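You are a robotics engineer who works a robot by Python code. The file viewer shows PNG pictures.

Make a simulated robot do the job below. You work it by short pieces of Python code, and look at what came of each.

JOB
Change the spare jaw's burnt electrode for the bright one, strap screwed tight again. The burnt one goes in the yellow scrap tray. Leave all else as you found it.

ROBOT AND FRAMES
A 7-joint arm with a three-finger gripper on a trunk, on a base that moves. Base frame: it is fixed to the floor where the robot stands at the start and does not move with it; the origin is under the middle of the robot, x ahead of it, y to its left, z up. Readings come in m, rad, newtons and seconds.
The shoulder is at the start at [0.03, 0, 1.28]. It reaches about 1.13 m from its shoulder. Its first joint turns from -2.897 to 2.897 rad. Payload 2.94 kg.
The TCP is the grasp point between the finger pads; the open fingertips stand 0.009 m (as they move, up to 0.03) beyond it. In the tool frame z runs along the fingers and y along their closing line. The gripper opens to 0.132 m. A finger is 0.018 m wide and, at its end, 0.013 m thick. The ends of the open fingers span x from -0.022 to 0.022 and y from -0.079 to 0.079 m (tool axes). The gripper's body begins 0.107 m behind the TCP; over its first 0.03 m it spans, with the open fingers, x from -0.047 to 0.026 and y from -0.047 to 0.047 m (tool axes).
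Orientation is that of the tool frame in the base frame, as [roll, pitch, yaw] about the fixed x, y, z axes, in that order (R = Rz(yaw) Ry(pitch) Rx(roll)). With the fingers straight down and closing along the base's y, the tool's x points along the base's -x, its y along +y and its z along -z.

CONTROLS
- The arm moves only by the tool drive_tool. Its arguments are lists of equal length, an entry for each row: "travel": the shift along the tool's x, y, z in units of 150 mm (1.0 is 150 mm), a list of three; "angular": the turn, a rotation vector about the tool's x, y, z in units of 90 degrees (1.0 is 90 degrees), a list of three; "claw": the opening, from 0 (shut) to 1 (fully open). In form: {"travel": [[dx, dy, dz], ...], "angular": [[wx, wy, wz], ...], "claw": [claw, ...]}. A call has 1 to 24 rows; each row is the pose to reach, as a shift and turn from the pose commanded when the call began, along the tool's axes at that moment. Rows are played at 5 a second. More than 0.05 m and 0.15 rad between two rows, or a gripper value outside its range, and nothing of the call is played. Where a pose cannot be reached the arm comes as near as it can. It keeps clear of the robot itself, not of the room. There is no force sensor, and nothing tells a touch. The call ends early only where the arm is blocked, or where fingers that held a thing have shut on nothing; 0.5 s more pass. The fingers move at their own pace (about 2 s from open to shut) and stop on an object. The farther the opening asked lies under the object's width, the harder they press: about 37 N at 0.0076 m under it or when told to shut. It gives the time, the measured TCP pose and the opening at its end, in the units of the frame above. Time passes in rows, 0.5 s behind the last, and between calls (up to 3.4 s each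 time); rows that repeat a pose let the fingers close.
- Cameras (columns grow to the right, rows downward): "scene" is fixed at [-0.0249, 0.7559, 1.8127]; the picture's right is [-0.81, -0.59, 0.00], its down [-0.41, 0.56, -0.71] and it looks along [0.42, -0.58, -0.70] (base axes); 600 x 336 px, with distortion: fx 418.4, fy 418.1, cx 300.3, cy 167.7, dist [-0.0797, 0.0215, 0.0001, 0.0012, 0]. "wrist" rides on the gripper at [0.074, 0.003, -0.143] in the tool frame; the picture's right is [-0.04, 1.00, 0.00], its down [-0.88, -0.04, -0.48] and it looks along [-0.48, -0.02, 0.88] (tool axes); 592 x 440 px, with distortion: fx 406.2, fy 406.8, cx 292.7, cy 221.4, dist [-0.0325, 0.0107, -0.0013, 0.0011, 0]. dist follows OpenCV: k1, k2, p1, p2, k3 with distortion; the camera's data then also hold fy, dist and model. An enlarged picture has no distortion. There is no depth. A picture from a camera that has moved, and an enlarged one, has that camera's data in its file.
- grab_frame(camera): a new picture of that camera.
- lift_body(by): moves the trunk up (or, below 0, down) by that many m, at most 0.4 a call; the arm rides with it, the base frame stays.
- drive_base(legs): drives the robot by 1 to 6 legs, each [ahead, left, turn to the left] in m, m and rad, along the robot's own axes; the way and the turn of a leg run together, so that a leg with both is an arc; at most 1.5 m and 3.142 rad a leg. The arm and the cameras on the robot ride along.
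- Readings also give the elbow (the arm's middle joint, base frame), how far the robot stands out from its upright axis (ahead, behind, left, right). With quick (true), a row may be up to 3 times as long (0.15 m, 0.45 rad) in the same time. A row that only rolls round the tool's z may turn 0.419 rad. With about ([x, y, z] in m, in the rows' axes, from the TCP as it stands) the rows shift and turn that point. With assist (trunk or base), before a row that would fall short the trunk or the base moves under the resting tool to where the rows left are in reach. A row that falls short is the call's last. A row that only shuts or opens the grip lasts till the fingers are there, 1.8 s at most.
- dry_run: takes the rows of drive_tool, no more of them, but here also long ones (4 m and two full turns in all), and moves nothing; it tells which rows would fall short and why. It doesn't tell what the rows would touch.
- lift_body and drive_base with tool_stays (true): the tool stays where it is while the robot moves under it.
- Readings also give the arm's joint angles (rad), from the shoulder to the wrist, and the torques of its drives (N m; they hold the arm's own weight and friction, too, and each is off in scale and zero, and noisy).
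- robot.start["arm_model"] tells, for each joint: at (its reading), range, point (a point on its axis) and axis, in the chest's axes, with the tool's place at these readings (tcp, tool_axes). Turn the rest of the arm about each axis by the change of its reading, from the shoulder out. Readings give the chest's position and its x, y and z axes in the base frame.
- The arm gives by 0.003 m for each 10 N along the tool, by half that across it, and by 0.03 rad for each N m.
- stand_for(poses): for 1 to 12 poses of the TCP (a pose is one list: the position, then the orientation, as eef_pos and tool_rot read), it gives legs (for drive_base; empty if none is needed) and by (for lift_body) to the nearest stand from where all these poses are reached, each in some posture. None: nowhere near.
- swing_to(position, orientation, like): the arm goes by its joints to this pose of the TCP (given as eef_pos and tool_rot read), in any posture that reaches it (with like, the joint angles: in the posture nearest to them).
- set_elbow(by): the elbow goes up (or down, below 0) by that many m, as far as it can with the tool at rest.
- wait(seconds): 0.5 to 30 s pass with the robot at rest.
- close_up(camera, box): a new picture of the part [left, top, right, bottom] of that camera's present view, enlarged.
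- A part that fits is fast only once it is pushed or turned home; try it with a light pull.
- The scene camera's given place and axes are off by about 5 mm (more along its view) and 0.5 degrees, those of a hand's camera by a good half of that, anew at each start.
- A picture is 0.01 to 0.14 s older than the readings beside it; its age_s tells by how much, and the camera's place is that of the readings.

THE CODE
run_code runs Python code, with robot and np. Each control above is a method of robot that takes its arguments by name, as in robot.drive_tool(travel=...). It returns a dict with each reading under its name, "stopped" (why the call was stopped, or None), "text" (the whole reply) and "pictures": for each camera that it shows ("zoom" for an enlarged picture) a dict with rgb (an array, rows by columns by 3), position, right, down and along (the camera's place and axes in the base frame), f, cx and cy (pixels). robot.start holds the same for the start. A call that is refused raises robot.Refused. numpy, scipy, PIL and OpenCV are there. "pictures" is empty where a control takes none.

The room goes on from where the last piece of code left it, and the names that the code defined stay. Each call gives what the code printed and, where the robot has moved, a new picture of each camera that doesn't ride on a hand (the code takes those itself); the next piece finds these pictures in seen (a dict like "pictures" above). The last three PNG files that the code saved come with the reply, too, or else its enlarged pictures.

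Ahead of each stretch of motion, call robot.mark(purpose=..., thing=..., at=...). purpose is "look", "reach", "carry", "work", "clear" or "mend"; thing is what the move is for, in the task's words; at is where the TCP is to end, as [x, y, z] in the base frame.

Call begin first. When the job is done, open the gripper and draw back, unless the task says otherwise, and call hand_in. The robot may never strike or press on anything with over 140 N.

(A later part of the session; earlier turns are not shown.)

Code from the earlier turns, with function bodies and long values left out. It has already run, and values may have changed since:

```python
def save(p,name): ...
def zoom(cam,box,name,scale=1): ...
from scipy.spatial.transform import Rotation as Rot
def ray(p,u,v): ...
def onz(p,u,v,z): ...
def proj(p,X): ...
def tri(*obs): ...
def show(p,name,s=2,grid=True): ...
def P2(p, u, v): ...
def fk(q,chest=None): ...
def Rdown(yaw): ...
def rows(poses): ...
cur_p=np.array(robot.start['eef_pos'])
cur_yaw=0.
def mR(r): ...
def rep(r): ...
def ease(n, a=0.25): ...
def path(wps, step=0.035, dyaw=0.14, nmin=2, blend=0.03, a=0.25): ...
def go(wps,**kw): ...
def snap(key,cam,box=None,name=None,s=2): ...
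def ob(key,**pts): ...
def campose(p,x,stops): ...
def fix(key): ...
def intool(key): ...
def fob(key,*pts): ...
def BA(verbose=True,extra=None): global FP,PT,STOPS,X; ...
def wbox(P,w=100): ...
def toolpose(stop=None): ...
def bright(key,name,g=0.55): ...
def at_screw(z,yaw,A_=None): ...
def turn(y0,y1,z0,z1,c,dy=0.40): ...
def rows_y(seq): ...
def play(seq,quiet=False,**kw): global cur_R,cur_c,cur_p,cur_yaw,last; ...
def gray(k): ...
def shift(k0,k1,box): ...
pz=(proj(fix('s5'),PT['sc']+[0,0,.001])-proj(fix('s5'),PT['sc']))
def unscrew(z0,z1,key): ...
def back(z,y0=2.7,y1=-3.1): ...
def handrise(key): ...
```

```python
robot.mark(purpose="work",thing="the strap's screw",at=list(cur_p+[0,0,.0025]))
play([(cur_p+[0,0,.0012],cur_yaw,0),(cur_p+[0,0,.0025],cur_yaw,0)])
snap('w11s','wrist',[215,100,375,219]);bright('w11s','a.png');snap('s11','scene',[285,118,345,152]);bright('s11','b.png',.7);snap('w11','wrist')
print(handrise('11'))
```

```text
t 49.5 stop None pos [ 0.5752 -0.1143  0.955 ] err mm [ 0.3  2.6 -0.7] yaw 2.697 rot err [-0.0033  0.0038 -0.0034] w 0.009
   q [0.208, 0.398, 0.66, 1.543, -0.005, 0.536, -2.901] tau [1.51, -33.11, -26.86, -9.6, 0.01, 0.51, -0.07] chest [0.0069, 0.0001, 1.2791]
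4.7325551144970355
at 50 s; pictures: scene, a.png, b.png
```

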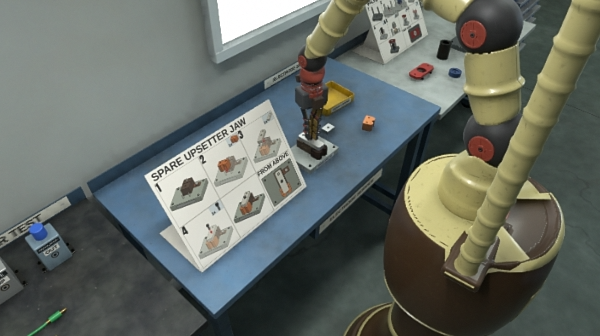

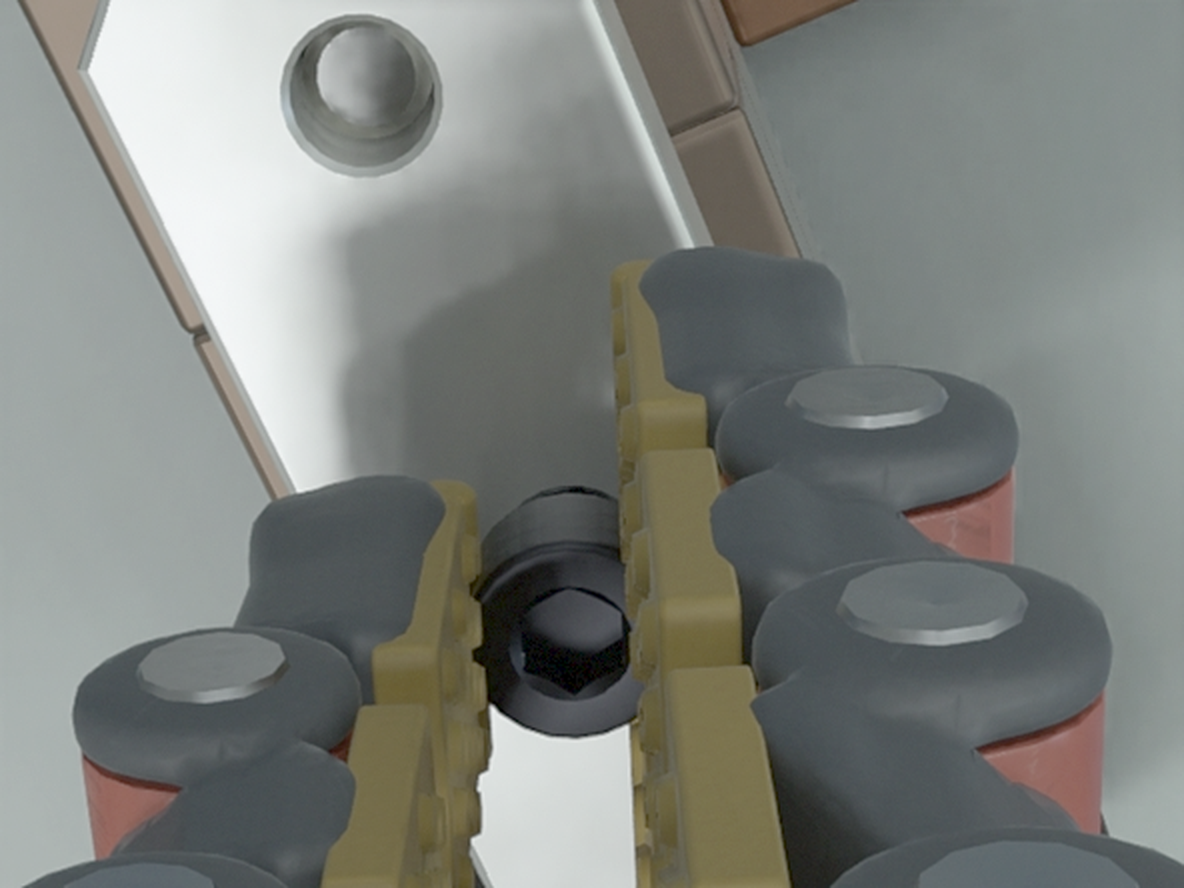

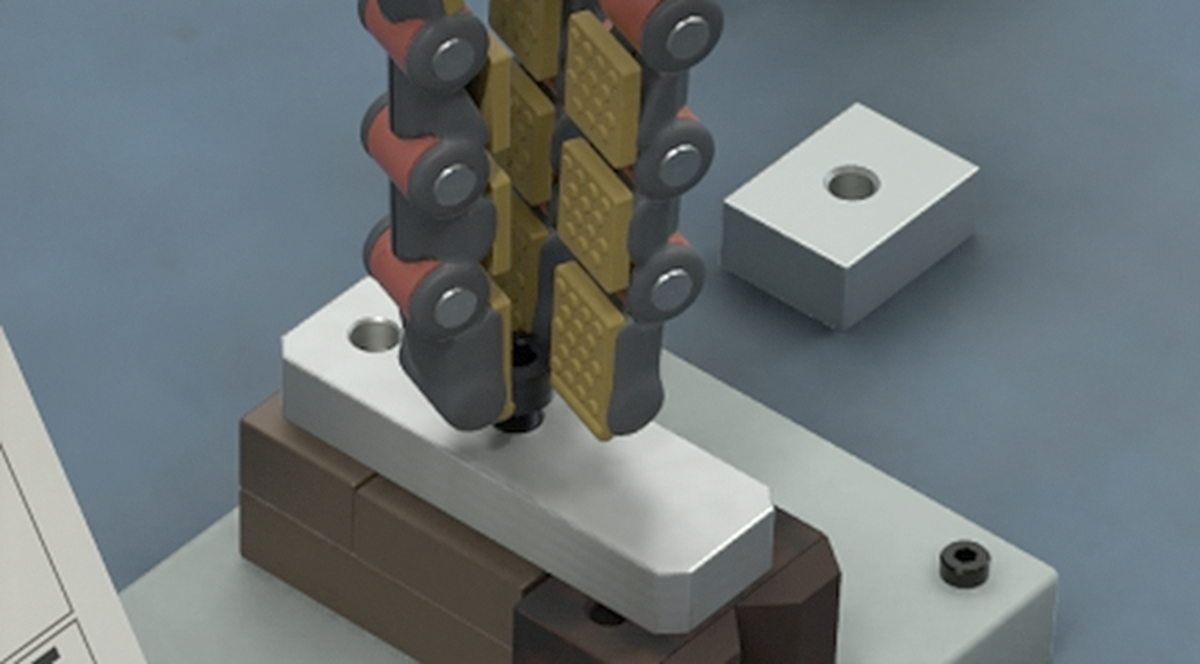

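```python
def unscrew(z0,key,y0=-3.1,y1=2.7):
    seq=turn(y0,y1,z0,z0+.0014,0.0)
    for k,dz in zip((-3,-2,-1),(.0005,.0015,.003)): seq[k]=(seq[k][0]+[0,0,dz],seq[k][1],0.)
    robot.mark(purpose="work",thing="the strap's screw",at=list(seq[-1][0]))
    r=play([(cur_p,cur_yaw,0.0)]+seq)
    snap('w'+key+'s','wrist',[215,100,375,219]);bright('w'+key+'s','a.png');snap('s'+key,'scene',[285,118,345,152]);bright('s'+key,'b.png',.7);snap('w'+key,'wrist')
    d=1000*(cur_p[2]-.9484)-handrise(key);print('hand rise mm',handrise(key),'short by',d);return d
back(0.9512)
unscrew(0.9512,'12')
```

```text
t 54.1 stop None pos [ 0.5734 -0.1139  0.953 ] err mm [-1.   2.9  1.8] yaw -3.105 rot err [-0.0037  0.0029 -0.0046] w 0.021
   q [0.208, 0.4, 0.665, 1.538, -0.003, 0.534, 2.901] tau [1.03, -28.12, -23.35, -7.96, 0.0, 0.03, -0.24] chest [0.0068, -0.0001, 1.2784]
t 58.7 stop None pos [ 0.574  -0.1134  0.9567] err mm [-0.9  3.5  1.1] yaw 2.703 rot err [-0.0059  0.0006  0.0026] w 0.0106
   q [0.208, 0.394, 0.66, 1.541, -0.007, 0.543, -2.904] tau [1.34, -28.18, -23.51, -7.93, -0.2, 0.0, -0.02] chest [0.0068, 0.0, 1.2784]
hand rise mm 7.735830792468725 short by -0.5358307924687411
at 59 s; pictures: scene, a.png, b.png
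```

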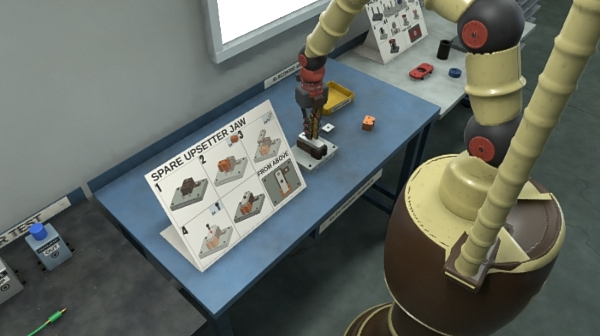

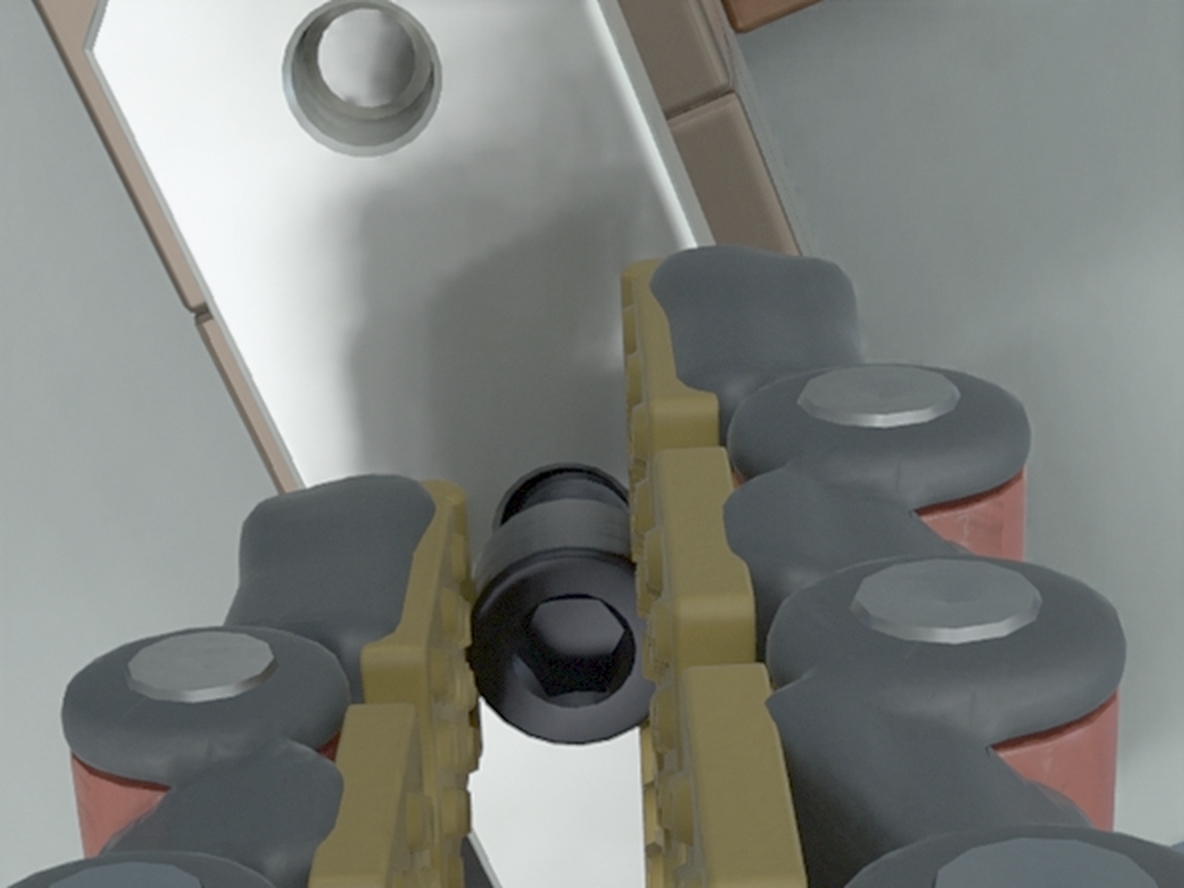

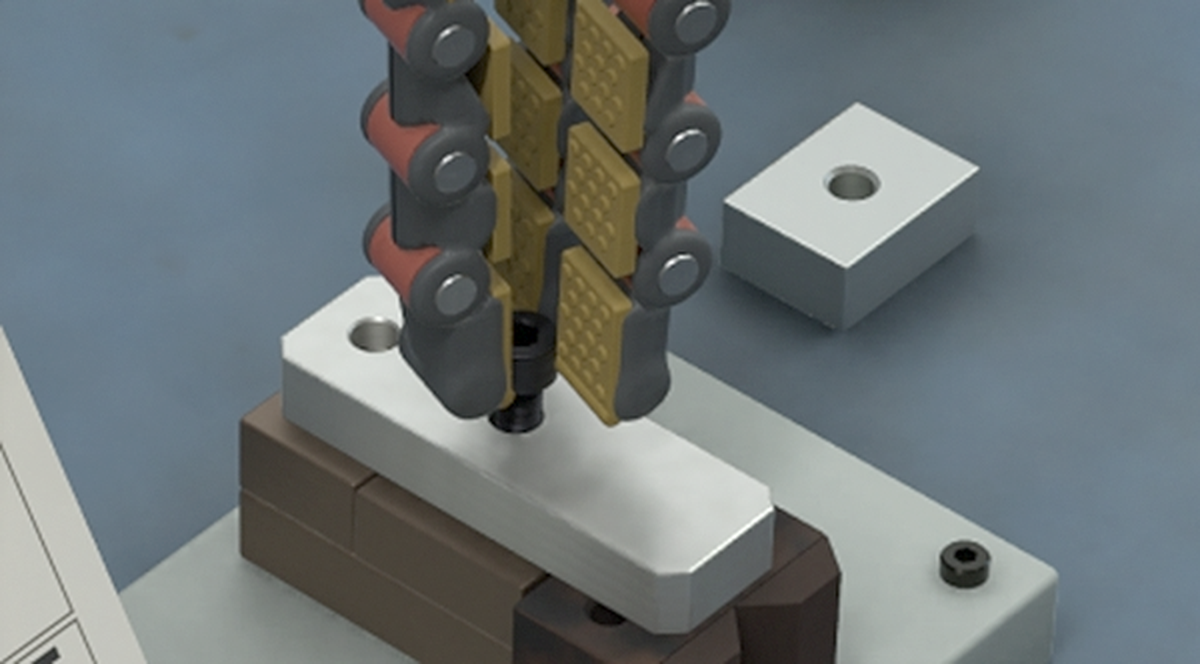

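```python
H=PT['hh'][:2]+np.array([0.0005,-0.002])
robot.mark(purpose="carry",thing="the strap's screw",at=list(at_screw(0.905,2.3,H)))
p0=cur_p.copy()
r=go([(p0+[0,0,.022],2.7,0),(p0+[0,0,.042],2.7,0),(at_screw(0.985,2.3,H),2.3,0),(at_screw(0.928,2.3,H),2.3,0)],step=0.022,blend=0.025)
snap('w13s','wrist',[215,100,375,219]);bright('w13s','a.png');snap('s13','scene',[298,104,358,138]);bright('s13','b.png',.7);snap('w13','wrist',name='c.png');
```

```text
t 62.0 stop None pos [ 0.5995 -0.2573  0.9295] err mm [0.8 1.9 1.5] yaw 2.298 rot err [-0.0012 -0.0032 -0.0024] w 0.0106
   q [0.428, 0.578, 0.6, 1.347, 0.003, 0.607, -2.728] tau [0.59, -31.83, -25.0, -8.74, -0.11, -0.02, -0.1] chest [0.0075, -0.0022, 1.2788]
at 62 s; pictures: scene, a.png, b.png, c.png
```

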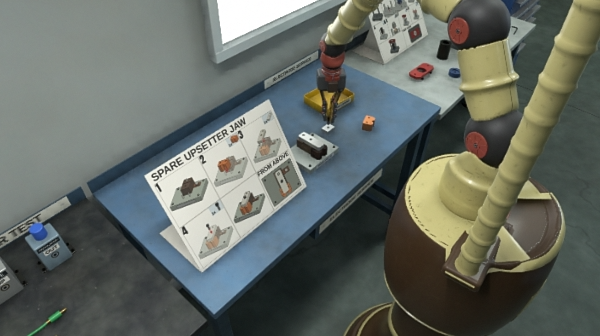

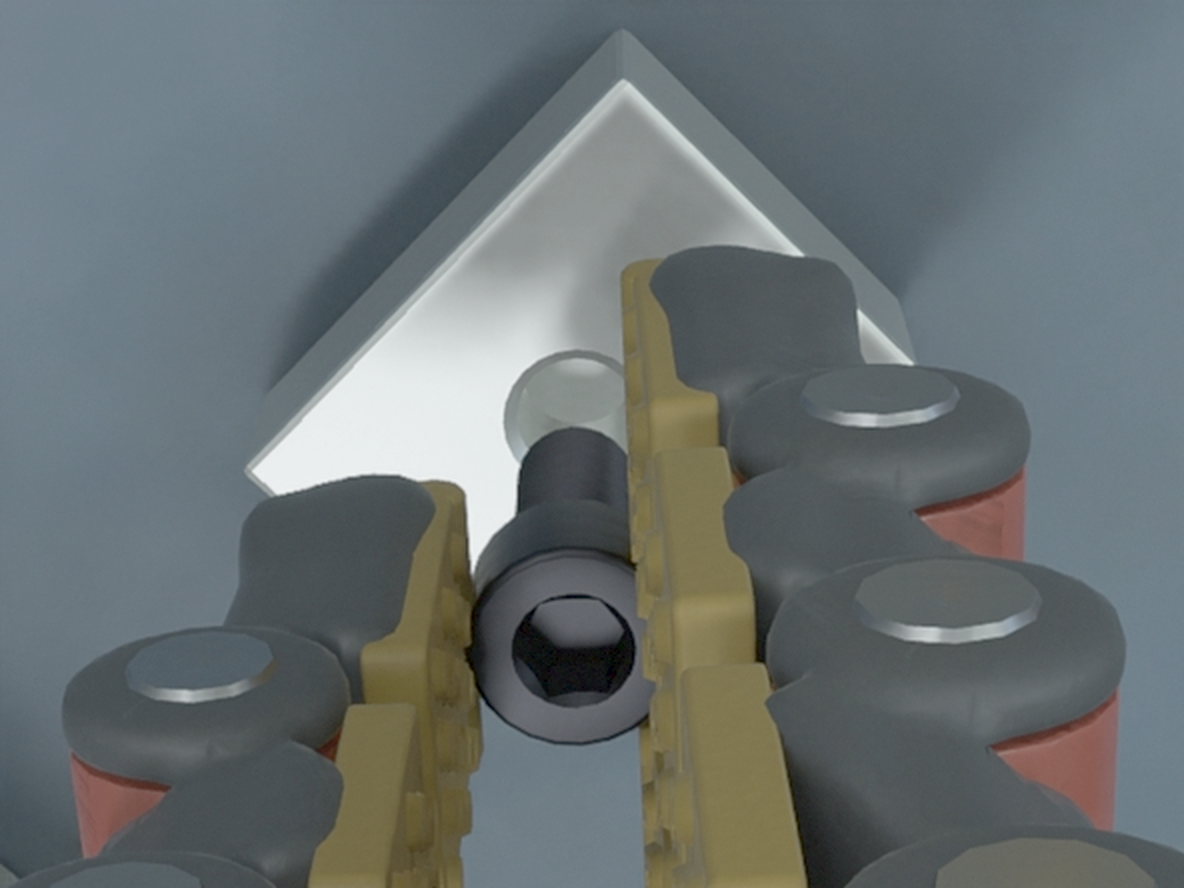

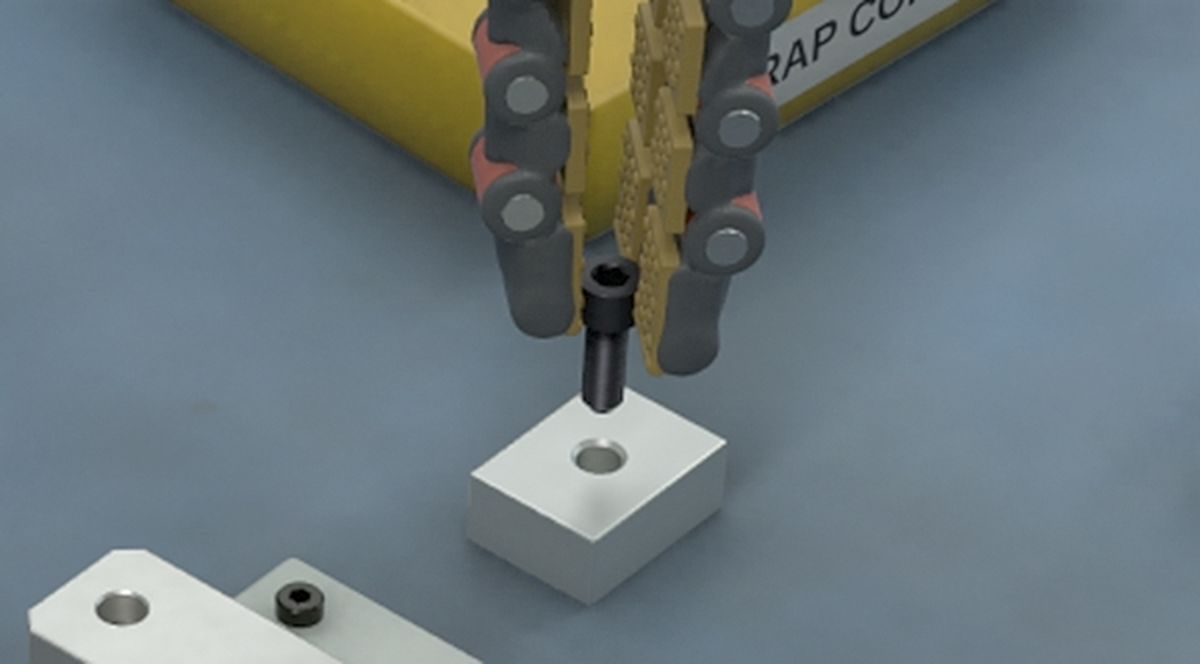

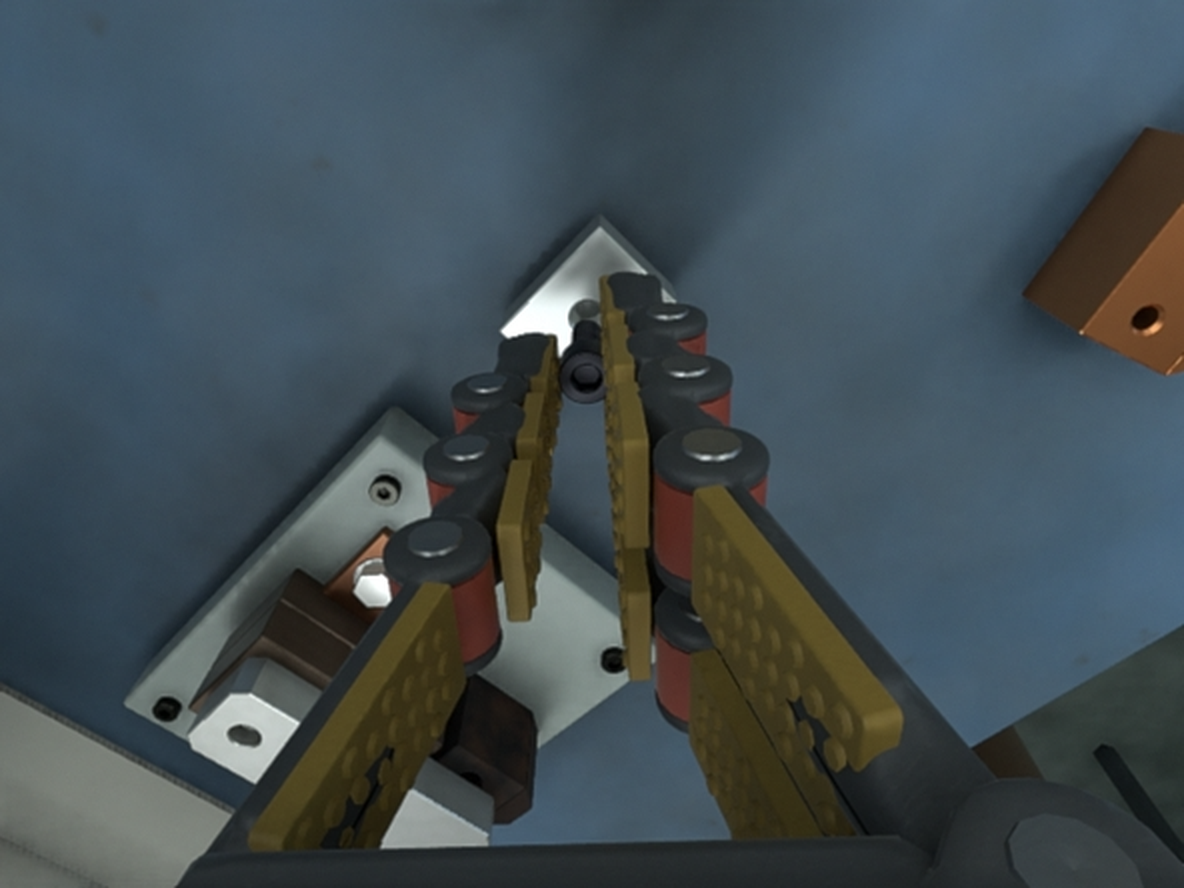

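```python
ob('w13s',hh=(576,418),hFL=(246,470));ob('w13',bFR=(383,493),bFL=(165,711),eL=(1148,319),bNR=(614,661));ob('s13',hh=(599,456))
BA()
tip,e=tri(P2(fix('s13'),602,399),P2(fix('w13s'),573,474));print(tip,e)
hd,e=tri(P2(fix('s13'),610,274),P2(fix('w13s'),573,652));print(hd,e)
print(PT['hh'])
pt,Rt=toolpose();print('in tool',Rt.T@(hd-pt),Rt.T@(tip-pt))
```

```text
cost 62.47715377441744 149
scene [-0.0011  0.0027  0.0002 -0.006  -0.001   0.0028]
he [-0.0016  0.0023  0.0001  0.0057 -0.0027  0.0055] [0.0004 0.0003 0.0028 0.0016 0.0016 0.0018]
cmd off [-0.0003  0.0017  0.0013 -0.0009  0.0001  0.0011]
fingers [0.0165 0.0286 0.0167 0.028  0.012  0.0277] [0.0002 0.0028 0.0002 0.0028 0.0002 0.0028]
stop 0 [ 0.0004 -0.0008 -0.0004 -0.     -0.0003 -0.0017]
stop 1 [-0.      0.0001  0.0001  0.0013 -0.0019  0.0013]
stop 2 [ 0.     -0.0001  0.     -0.0018  0.0006  0.001 ]
stop 3 [-0.      0.0002  0.0002  0.0012  0.0016  0.0021]
stop 5 [-0.0004  0.0005  0.     -0.0018  0.0025  0.0001]
stop 17 [-0.0001  0.0002  0.0001  0.0002 -0.0024 -0.0018]
bFL [ 0.6231 -0.0578  0.8754] [0.0005 0.0006 0.003 ]
bFR [ 0.612  -0.1819  0.8763] [0.0005 0.0005 0.0029]
bNL [ 0.529  -0.0494  0.8753] [0.0005 0.0005 0.0029]
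bNR [ 0.5178 -0.1737  0.8754] [0.0004 0.0004 0.0029]
eL [ 0.4923 -0.3505  0.882 ] [0.0005 0.0005 0.0029]
eLo [ 0.4693 -0.3523  0.8819] [0.0005 0.0005 0.0029]
eLob [ 0.4691 -0.3522  0.8504] [0.0005 0.0005 0.0029]
eR [ 0.4996 -0.3796  0.8821] [0.0006 0.0005 0.0029]
eRo [ 0.4786 -0.389   0.8818] [0.0006 0.0005 0.0029]
hFL [ 0.6139 -0.2398  0.8664] [0.0005 0.0005 0.0029]
hNL [ 0.5849 -0.2371  0.8661] [0.0005 0.0005 0.0029]
hh [ 0.5977 -0.2581  0.8664] [0.0005 0.0005 0.0029]
hx [ 0.5968 -0.1561  0.8837] [0.0005 0.0005 0.0029]
sc [ 0.5744 -0.116   0.9258] [0.0004 0.0004 0.0028]
sh [ 0.6061 -0.1189  0.9183] [0.0005 0.0005 0.0028]
[ 0.5981 -0.2585  0.8793] [0.0001, 0.0001]
[ 0.5977 -0.2582  0.9085] [0.0, 0.0]
[ 0.5977 -0.2581  0.8664]
in tool [0.0002 0.0011 0.021 ] [0.0006 0.0011 0.0501]
at 62 s; pictures: none, as the robot has not moved
```

```python
p1=cur_p+[-.0003,.0003,0]
PH=np.r_[p1[:2],0.9048]
robot.mark(purpose="carry",thing="the strap's screw",at=list(PH))
r=go([(p1+[0,0,-.006],2.3,0),(PH,2.3,0)],step=0.006,blend=0.002)
snap('w14s','wrist',[215,100,375,219]);bright('w14s','a.png');snap('s14','scene',[298,104,358,138]);bright('s14','b.png',.7)
```

```text
t 63.4 stop None pos [ 0.5982 -0.257   0.905 ] err mm [-0.2  1.9  0.2] yaw 2.298 rot err [ 0.0017 -0.0019 -0.0024] w 0.0106
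   q [0.428, 0.614, 0.611, 1.328, 0.005, 0.581, -2.73] tau [1.37, -32.53, -24.29, -8.21, -0.03, -0.11, -0.07] chest [0.0076, -0.0023, 1.2788]
at 63 s; pictures: scene, a.png, b.png
```

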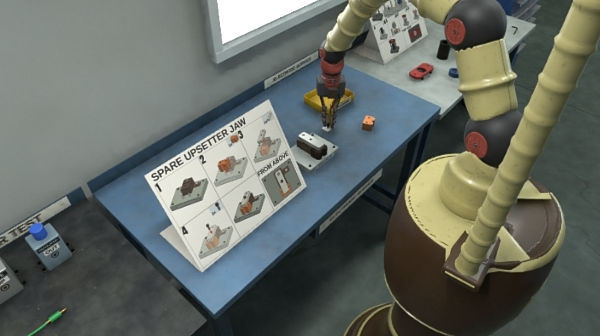

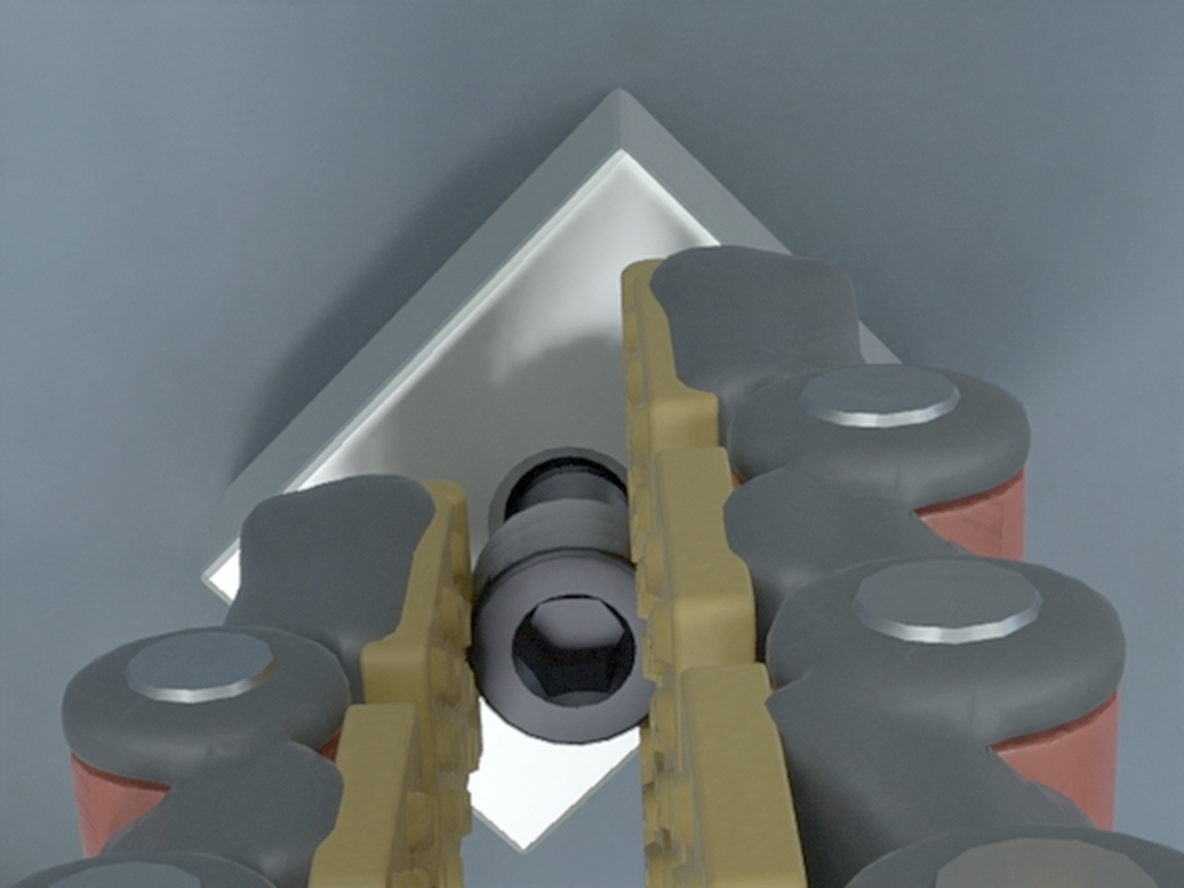

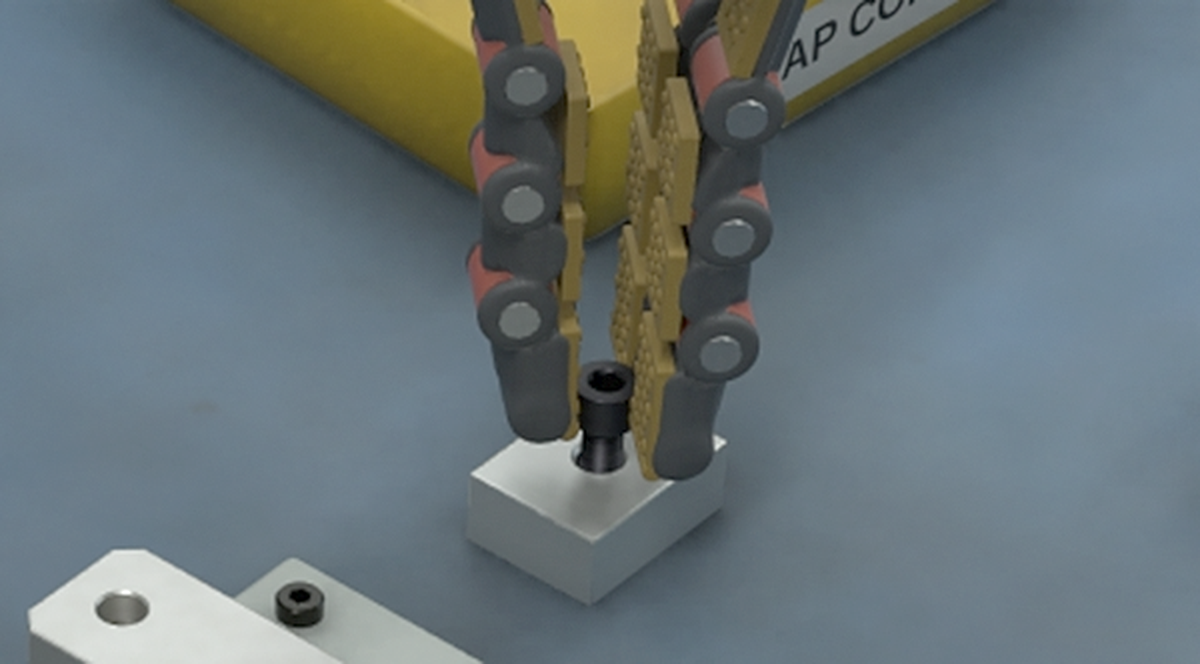

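```python
JY=-0.089;JX=np.array([np.cos(JY),np.sin(JY),0]);JL=np.array([-np.sin(JY),np.cos(JY),0])
def J(P): d=np.array(P)-PT['sc'];return np.array([d@JX,d@JL,P[2]])
def W(a,b,z): return np.r_[(PT['sc']+a*JX+b*JL)[:2],z]
p=fix('w1j')
for n,uv,z in [('fl',(218,62),.918),('fr',(204,301),.918),('rf',(241,347),.918),('rb',(1058,360),.918),('br',(1107,320),.918),('bl',(1161,80),.918),('el back r',(432,432),.9035),('el r',(178,427),.9035),('el front',(104,366),.9035),('body front',(456,383),.902),('body back',(1052,393),.904)]: print(n,J(onz(*P2(p,*uv),z)))
CO=np.array([0.0002,-0.0020,-0.0013])  # commanded = true + CO
robot.mark(purpose="clear",thing="the strap's screw",at=list(cur_p))
play([(cur_p,cur_yaw,0.22)],quiet=True)
PS=W(-0.002,0,0.9355)+CO
robot.mark(purpose="reach",thing="the strap",at=list(PS))
seq=path([(cur_p+[0,0,.03],2.1,0.28),(cur_p+[0,0,.075],1.55,0.36),(PS+[0,0,.05],0.15,0.36),(PS+[0,0,.024],JY,0.36)],step=.03,dyaw=.148,a=.15);print(len(seq))
r=play(seq)
snap('w15','wrist',name='a.png');snap('s15','scene',[280,105,360,160],'b.png');snap('w15s','wrist',[190,60,410,224],'c.png');
```

```text
fl [-0.0475  0.0107  0.918 ]
fr [-0.0476 -0.0107  0.918 ]
rf [-0.0436 -0.0149  0.918 ]
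rb [ 0.0397 -0.0149  0.918 ]
br [ 0.0437 -0.011   0.918 ]
bl [0.0437 0.0105 0.918 ]
el back r [-0.0207 -0.0249  0.9035]
el r [-0.0485 -0.0248  0.9035]
el front [-0.0568 -0.0187  0.9035]
body front [-0.0184 -0.02    0.902 ]
body back [ 0.0457 -0.0198  0.904 ]
19
t 69.8 stop None pos [ 0.5724 -0.1168  0.959 ] err mm [-0.2  1.1  0.8] yaw -0.084 rot err [-0.0025  0.0012  0.0054] w 0.0466
   q [0.211, 0.384, 0.663, 1.546, -0.002, 0.543, -0.126] tau [1.36, -27.06, -23.11, -8.0, 0.1, -0.07, -0.08] chest [0.0063, 0.0015, 1.2785]
at 70 s; pictures: scene, a.png, b.png, c.png
```

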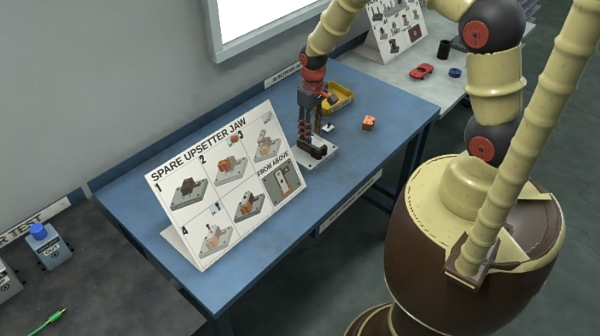

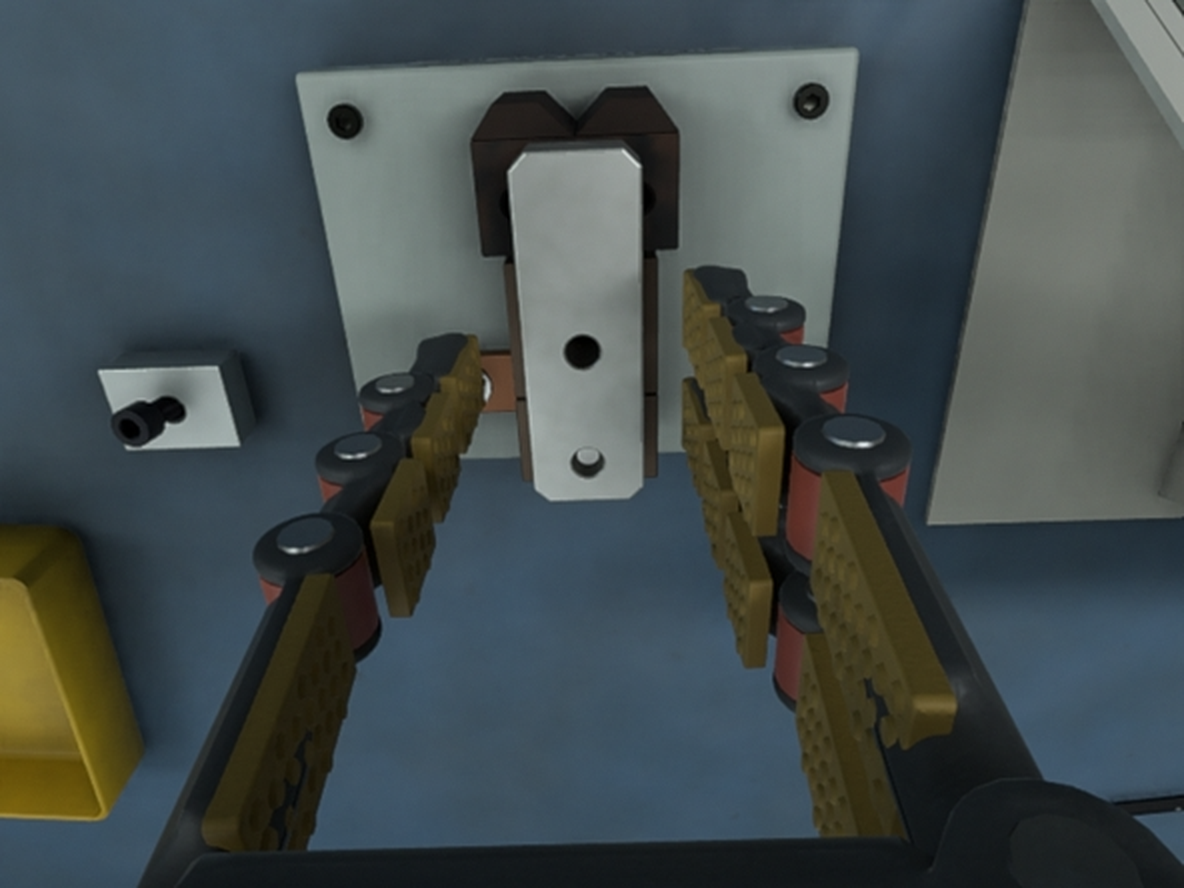

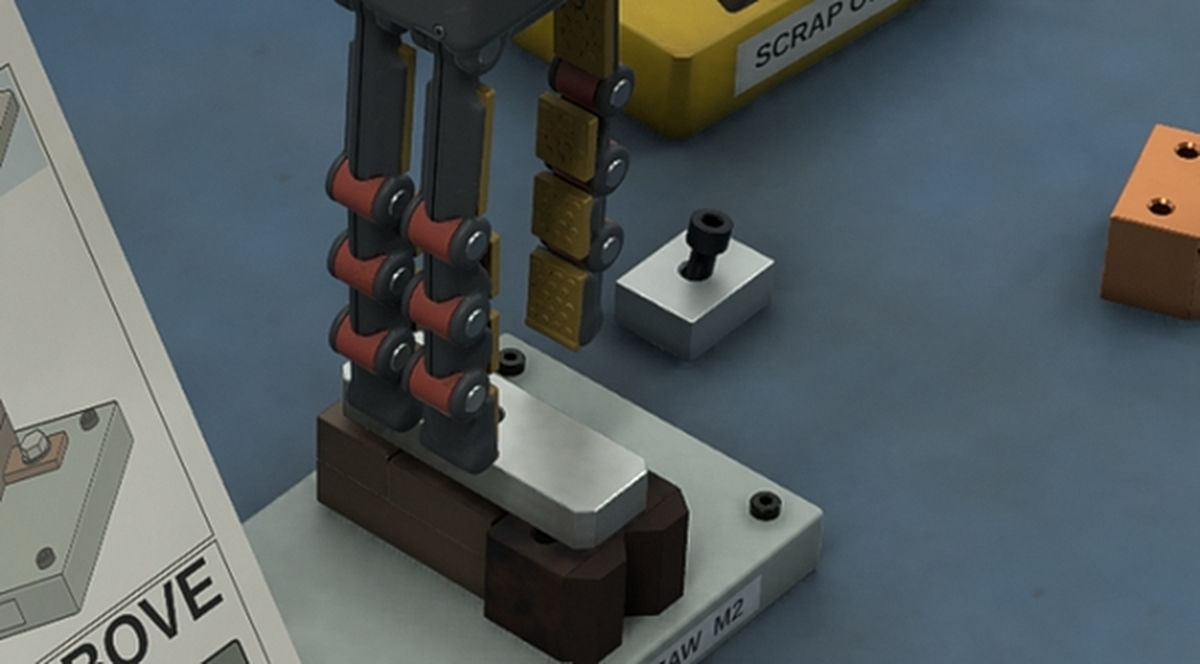

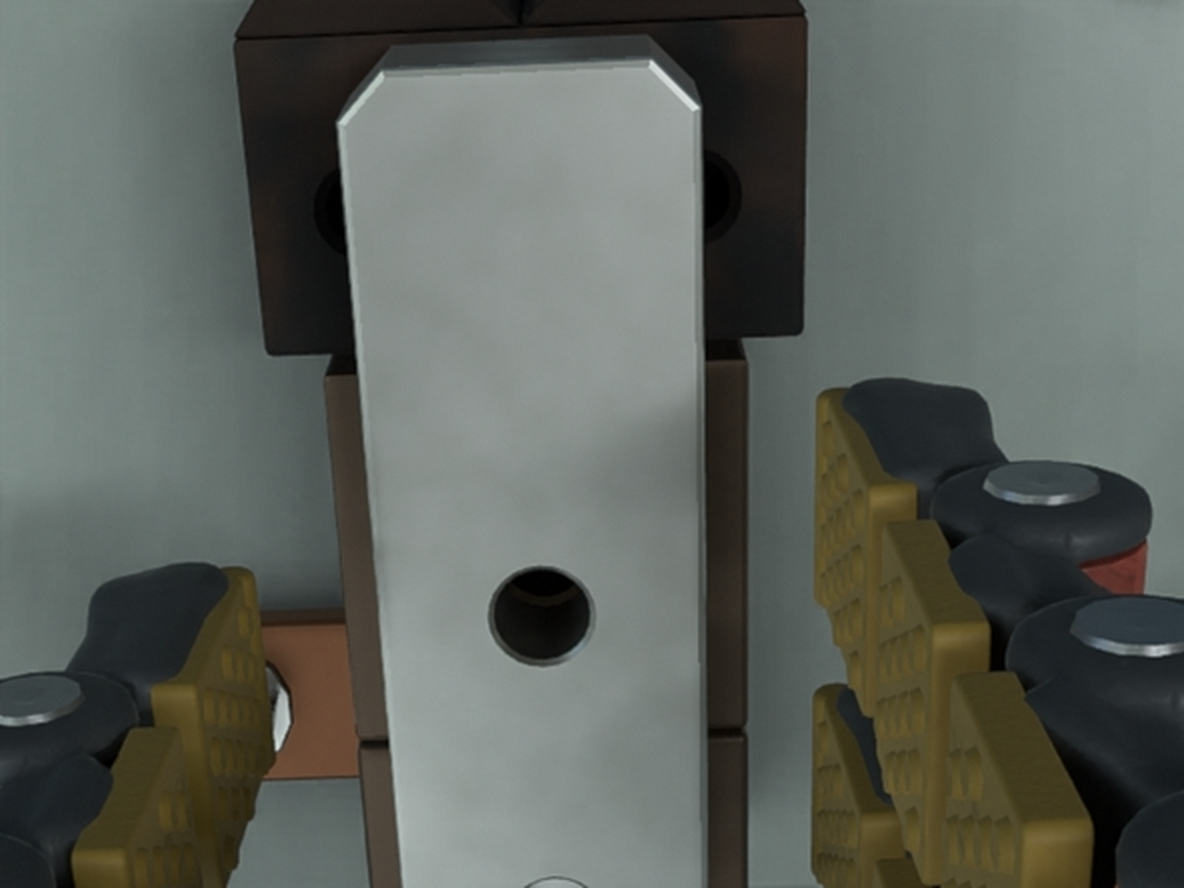

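```python
ob('w15',bNR=(343,122),bNL=(812,102),sh=(588,461.5),hNL=(218,366),hFL=(240,447))
BA(False)
pt,Rt=toolpose();tipc=pt+Rt@[0,0,.028];print('tip',J(tipc),'rot',Rot.from_matrix(Rt@Rdown(JY).T).as_rotvec(),'he',X[6:12],'cmd',X[12:18])
p=fix('w15s');print('screw hole',J(onz(*P2(p,542,616),.9183)))
for uv in [(235,38),(807,14),(803,334),(267,355)]: print(J(onz(*P2(p,*uv),.9035)))
corr=(W(-0.002,0,0)-tipc)*[1,1,0];print(corr)
assert np.linalg.norm(corr)<0.002
PS=np.r_[cur_p[:2]+corr[:2],cur_p[2]-(tipc[2]-0.9070)];print(PS)
robot.mark(purpose="reach",thing="the strap",at=list(PS))
r=play(path([(PS,JY,0.33)],step=.009)+[(PS,JY,0.0)])
snap('w16','wrist',name='a.png');snap('s16','scene',[280,112,360,160],'b.png');snap('w16s','wrist',[160,70,440,280],'c.png');
```

```text
tip [-0.0015 -0.      0.932 ] rot [-0.002   0.001   0.0048] he [-0.0017  0.0024 -0.      0.0059 -0.0024  0.0053] cmd [-0.0002  0.0016  0.0012 -0.0011  0.0002  0.0016]
screw hole [ 0.0001 -0.      0.9183]
[-0.0485 -0.0246  0.9035]
[-0.0484  0.0248  0.9035]
[-0.0208  0.0248  0.9035]
[-0.0209 -0.0248  0.9035]
[-0.0005  0.0001 -0.    ]
[ 0.5721 -0.1178  0.9332]
t 72.1 stop None pos [ 0.5718 -0.1153  0.9349] err mm [-0.3  2.5  1.7] yaw -0.094 rot err [-0.0043  0.0034 -0.0046] w 0.0303
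   q [0.211, 0.426, 0.679, 1.527, -0.005, 0.508, -0.115] tau [1.12, -28.43, -23.15, -6.91, -0.11, 0.06, -0.08] chest [0.0067, 0.0014, 1.2785]
at 72 s; pictures: scene, a.png, b.png, c.png
```

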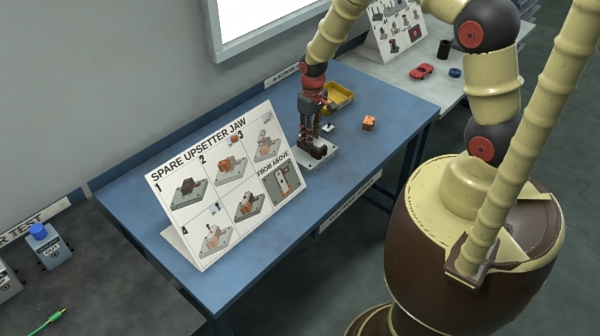

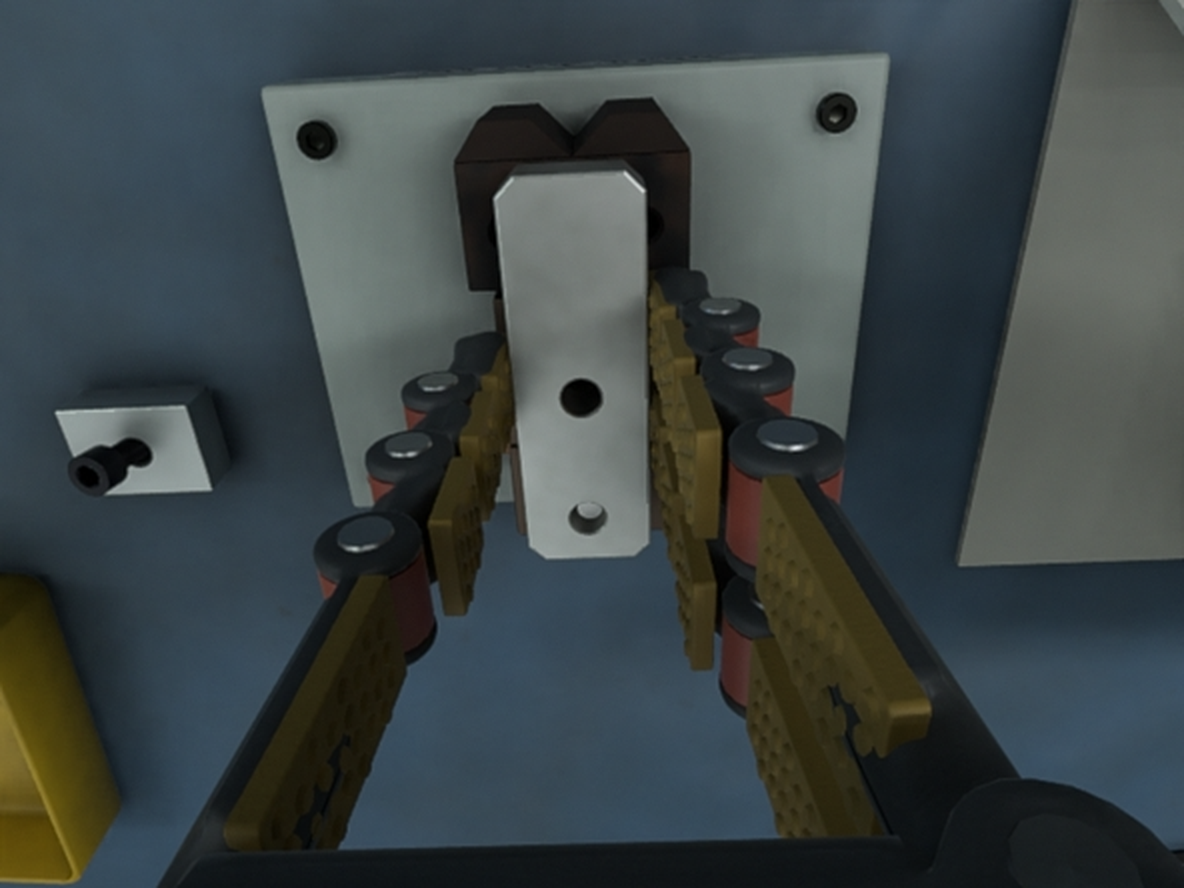

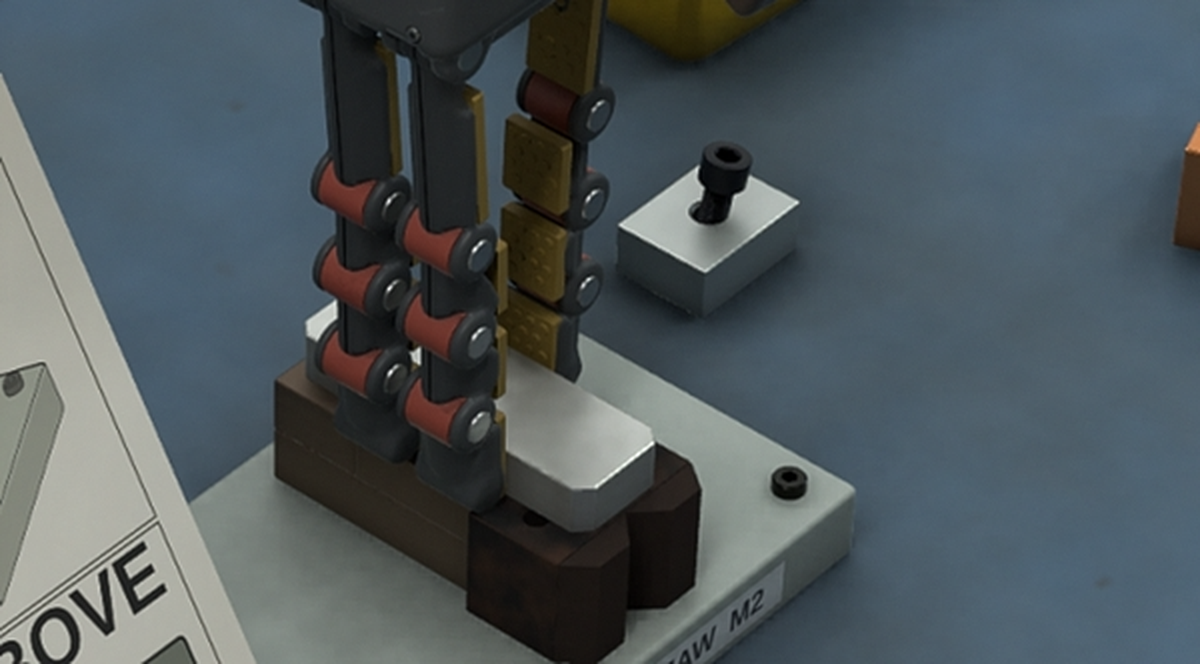

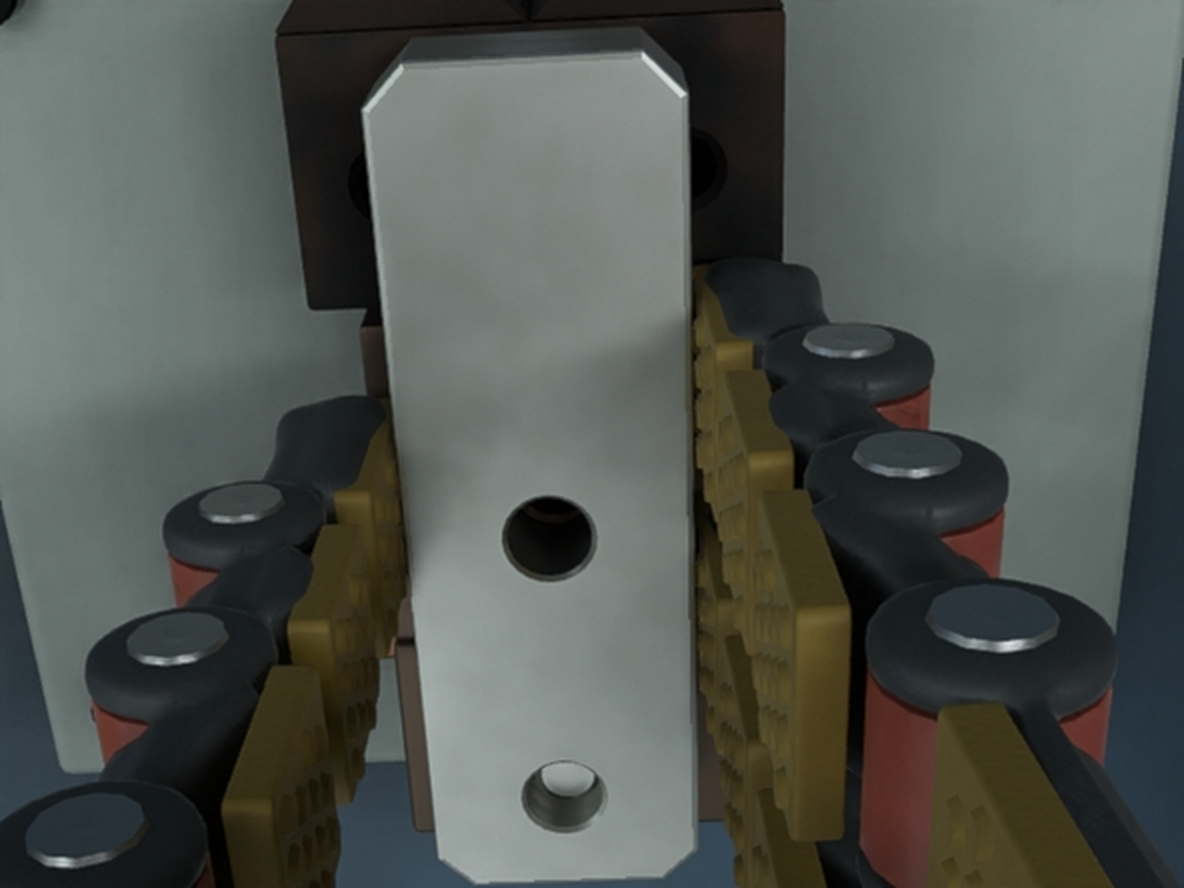

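```python
ob('w16',bNR=(315,142),bNL=(837,114));ob('w16s',sh=(565,796))
PT_=np.array([0.500,-0.252,0.8793])
robot.mark(purpose="carry",thing="the strap",at=list(PT_))
seq=path([(PS+[0,0,.016],JY,0),(PS+[0,0,.036],JY,0),(np.r_[PT_[:2],.96],JY,0),(PT_+[0,0,.006],JY,0)],step=.022,blend=.025,a=.3)+[(PT_+[0,0,.002],JY,0),(PT_,JY,0)]
print(len(seq));r=play(seq)
snap('w17','wrist',name='a.png');snap('s17','scene',[280,105,380,175],'b.png');snap('w17s','wrist',[160,70,440,280],'c.png');
```

```text
17
t 76.5 stop None pos [ 0.5005 -0.2506  0.8807] err mm [0.5 1.4 1.4] yaw -0.094 rot err [-0.0033  0.0033 -0.0046] w 0.0303
   q [0.49, 0.482, 0.733, 1.525, -0.005, 0.4, -0.393] tau [0.42, -29.93, -23.0, -6.84, -0.22, -0.03, 0.04] chest [0.0068, -0.0022, 1.279]
at 77 s; pictures: scene, a.png, b.png, c.png
```

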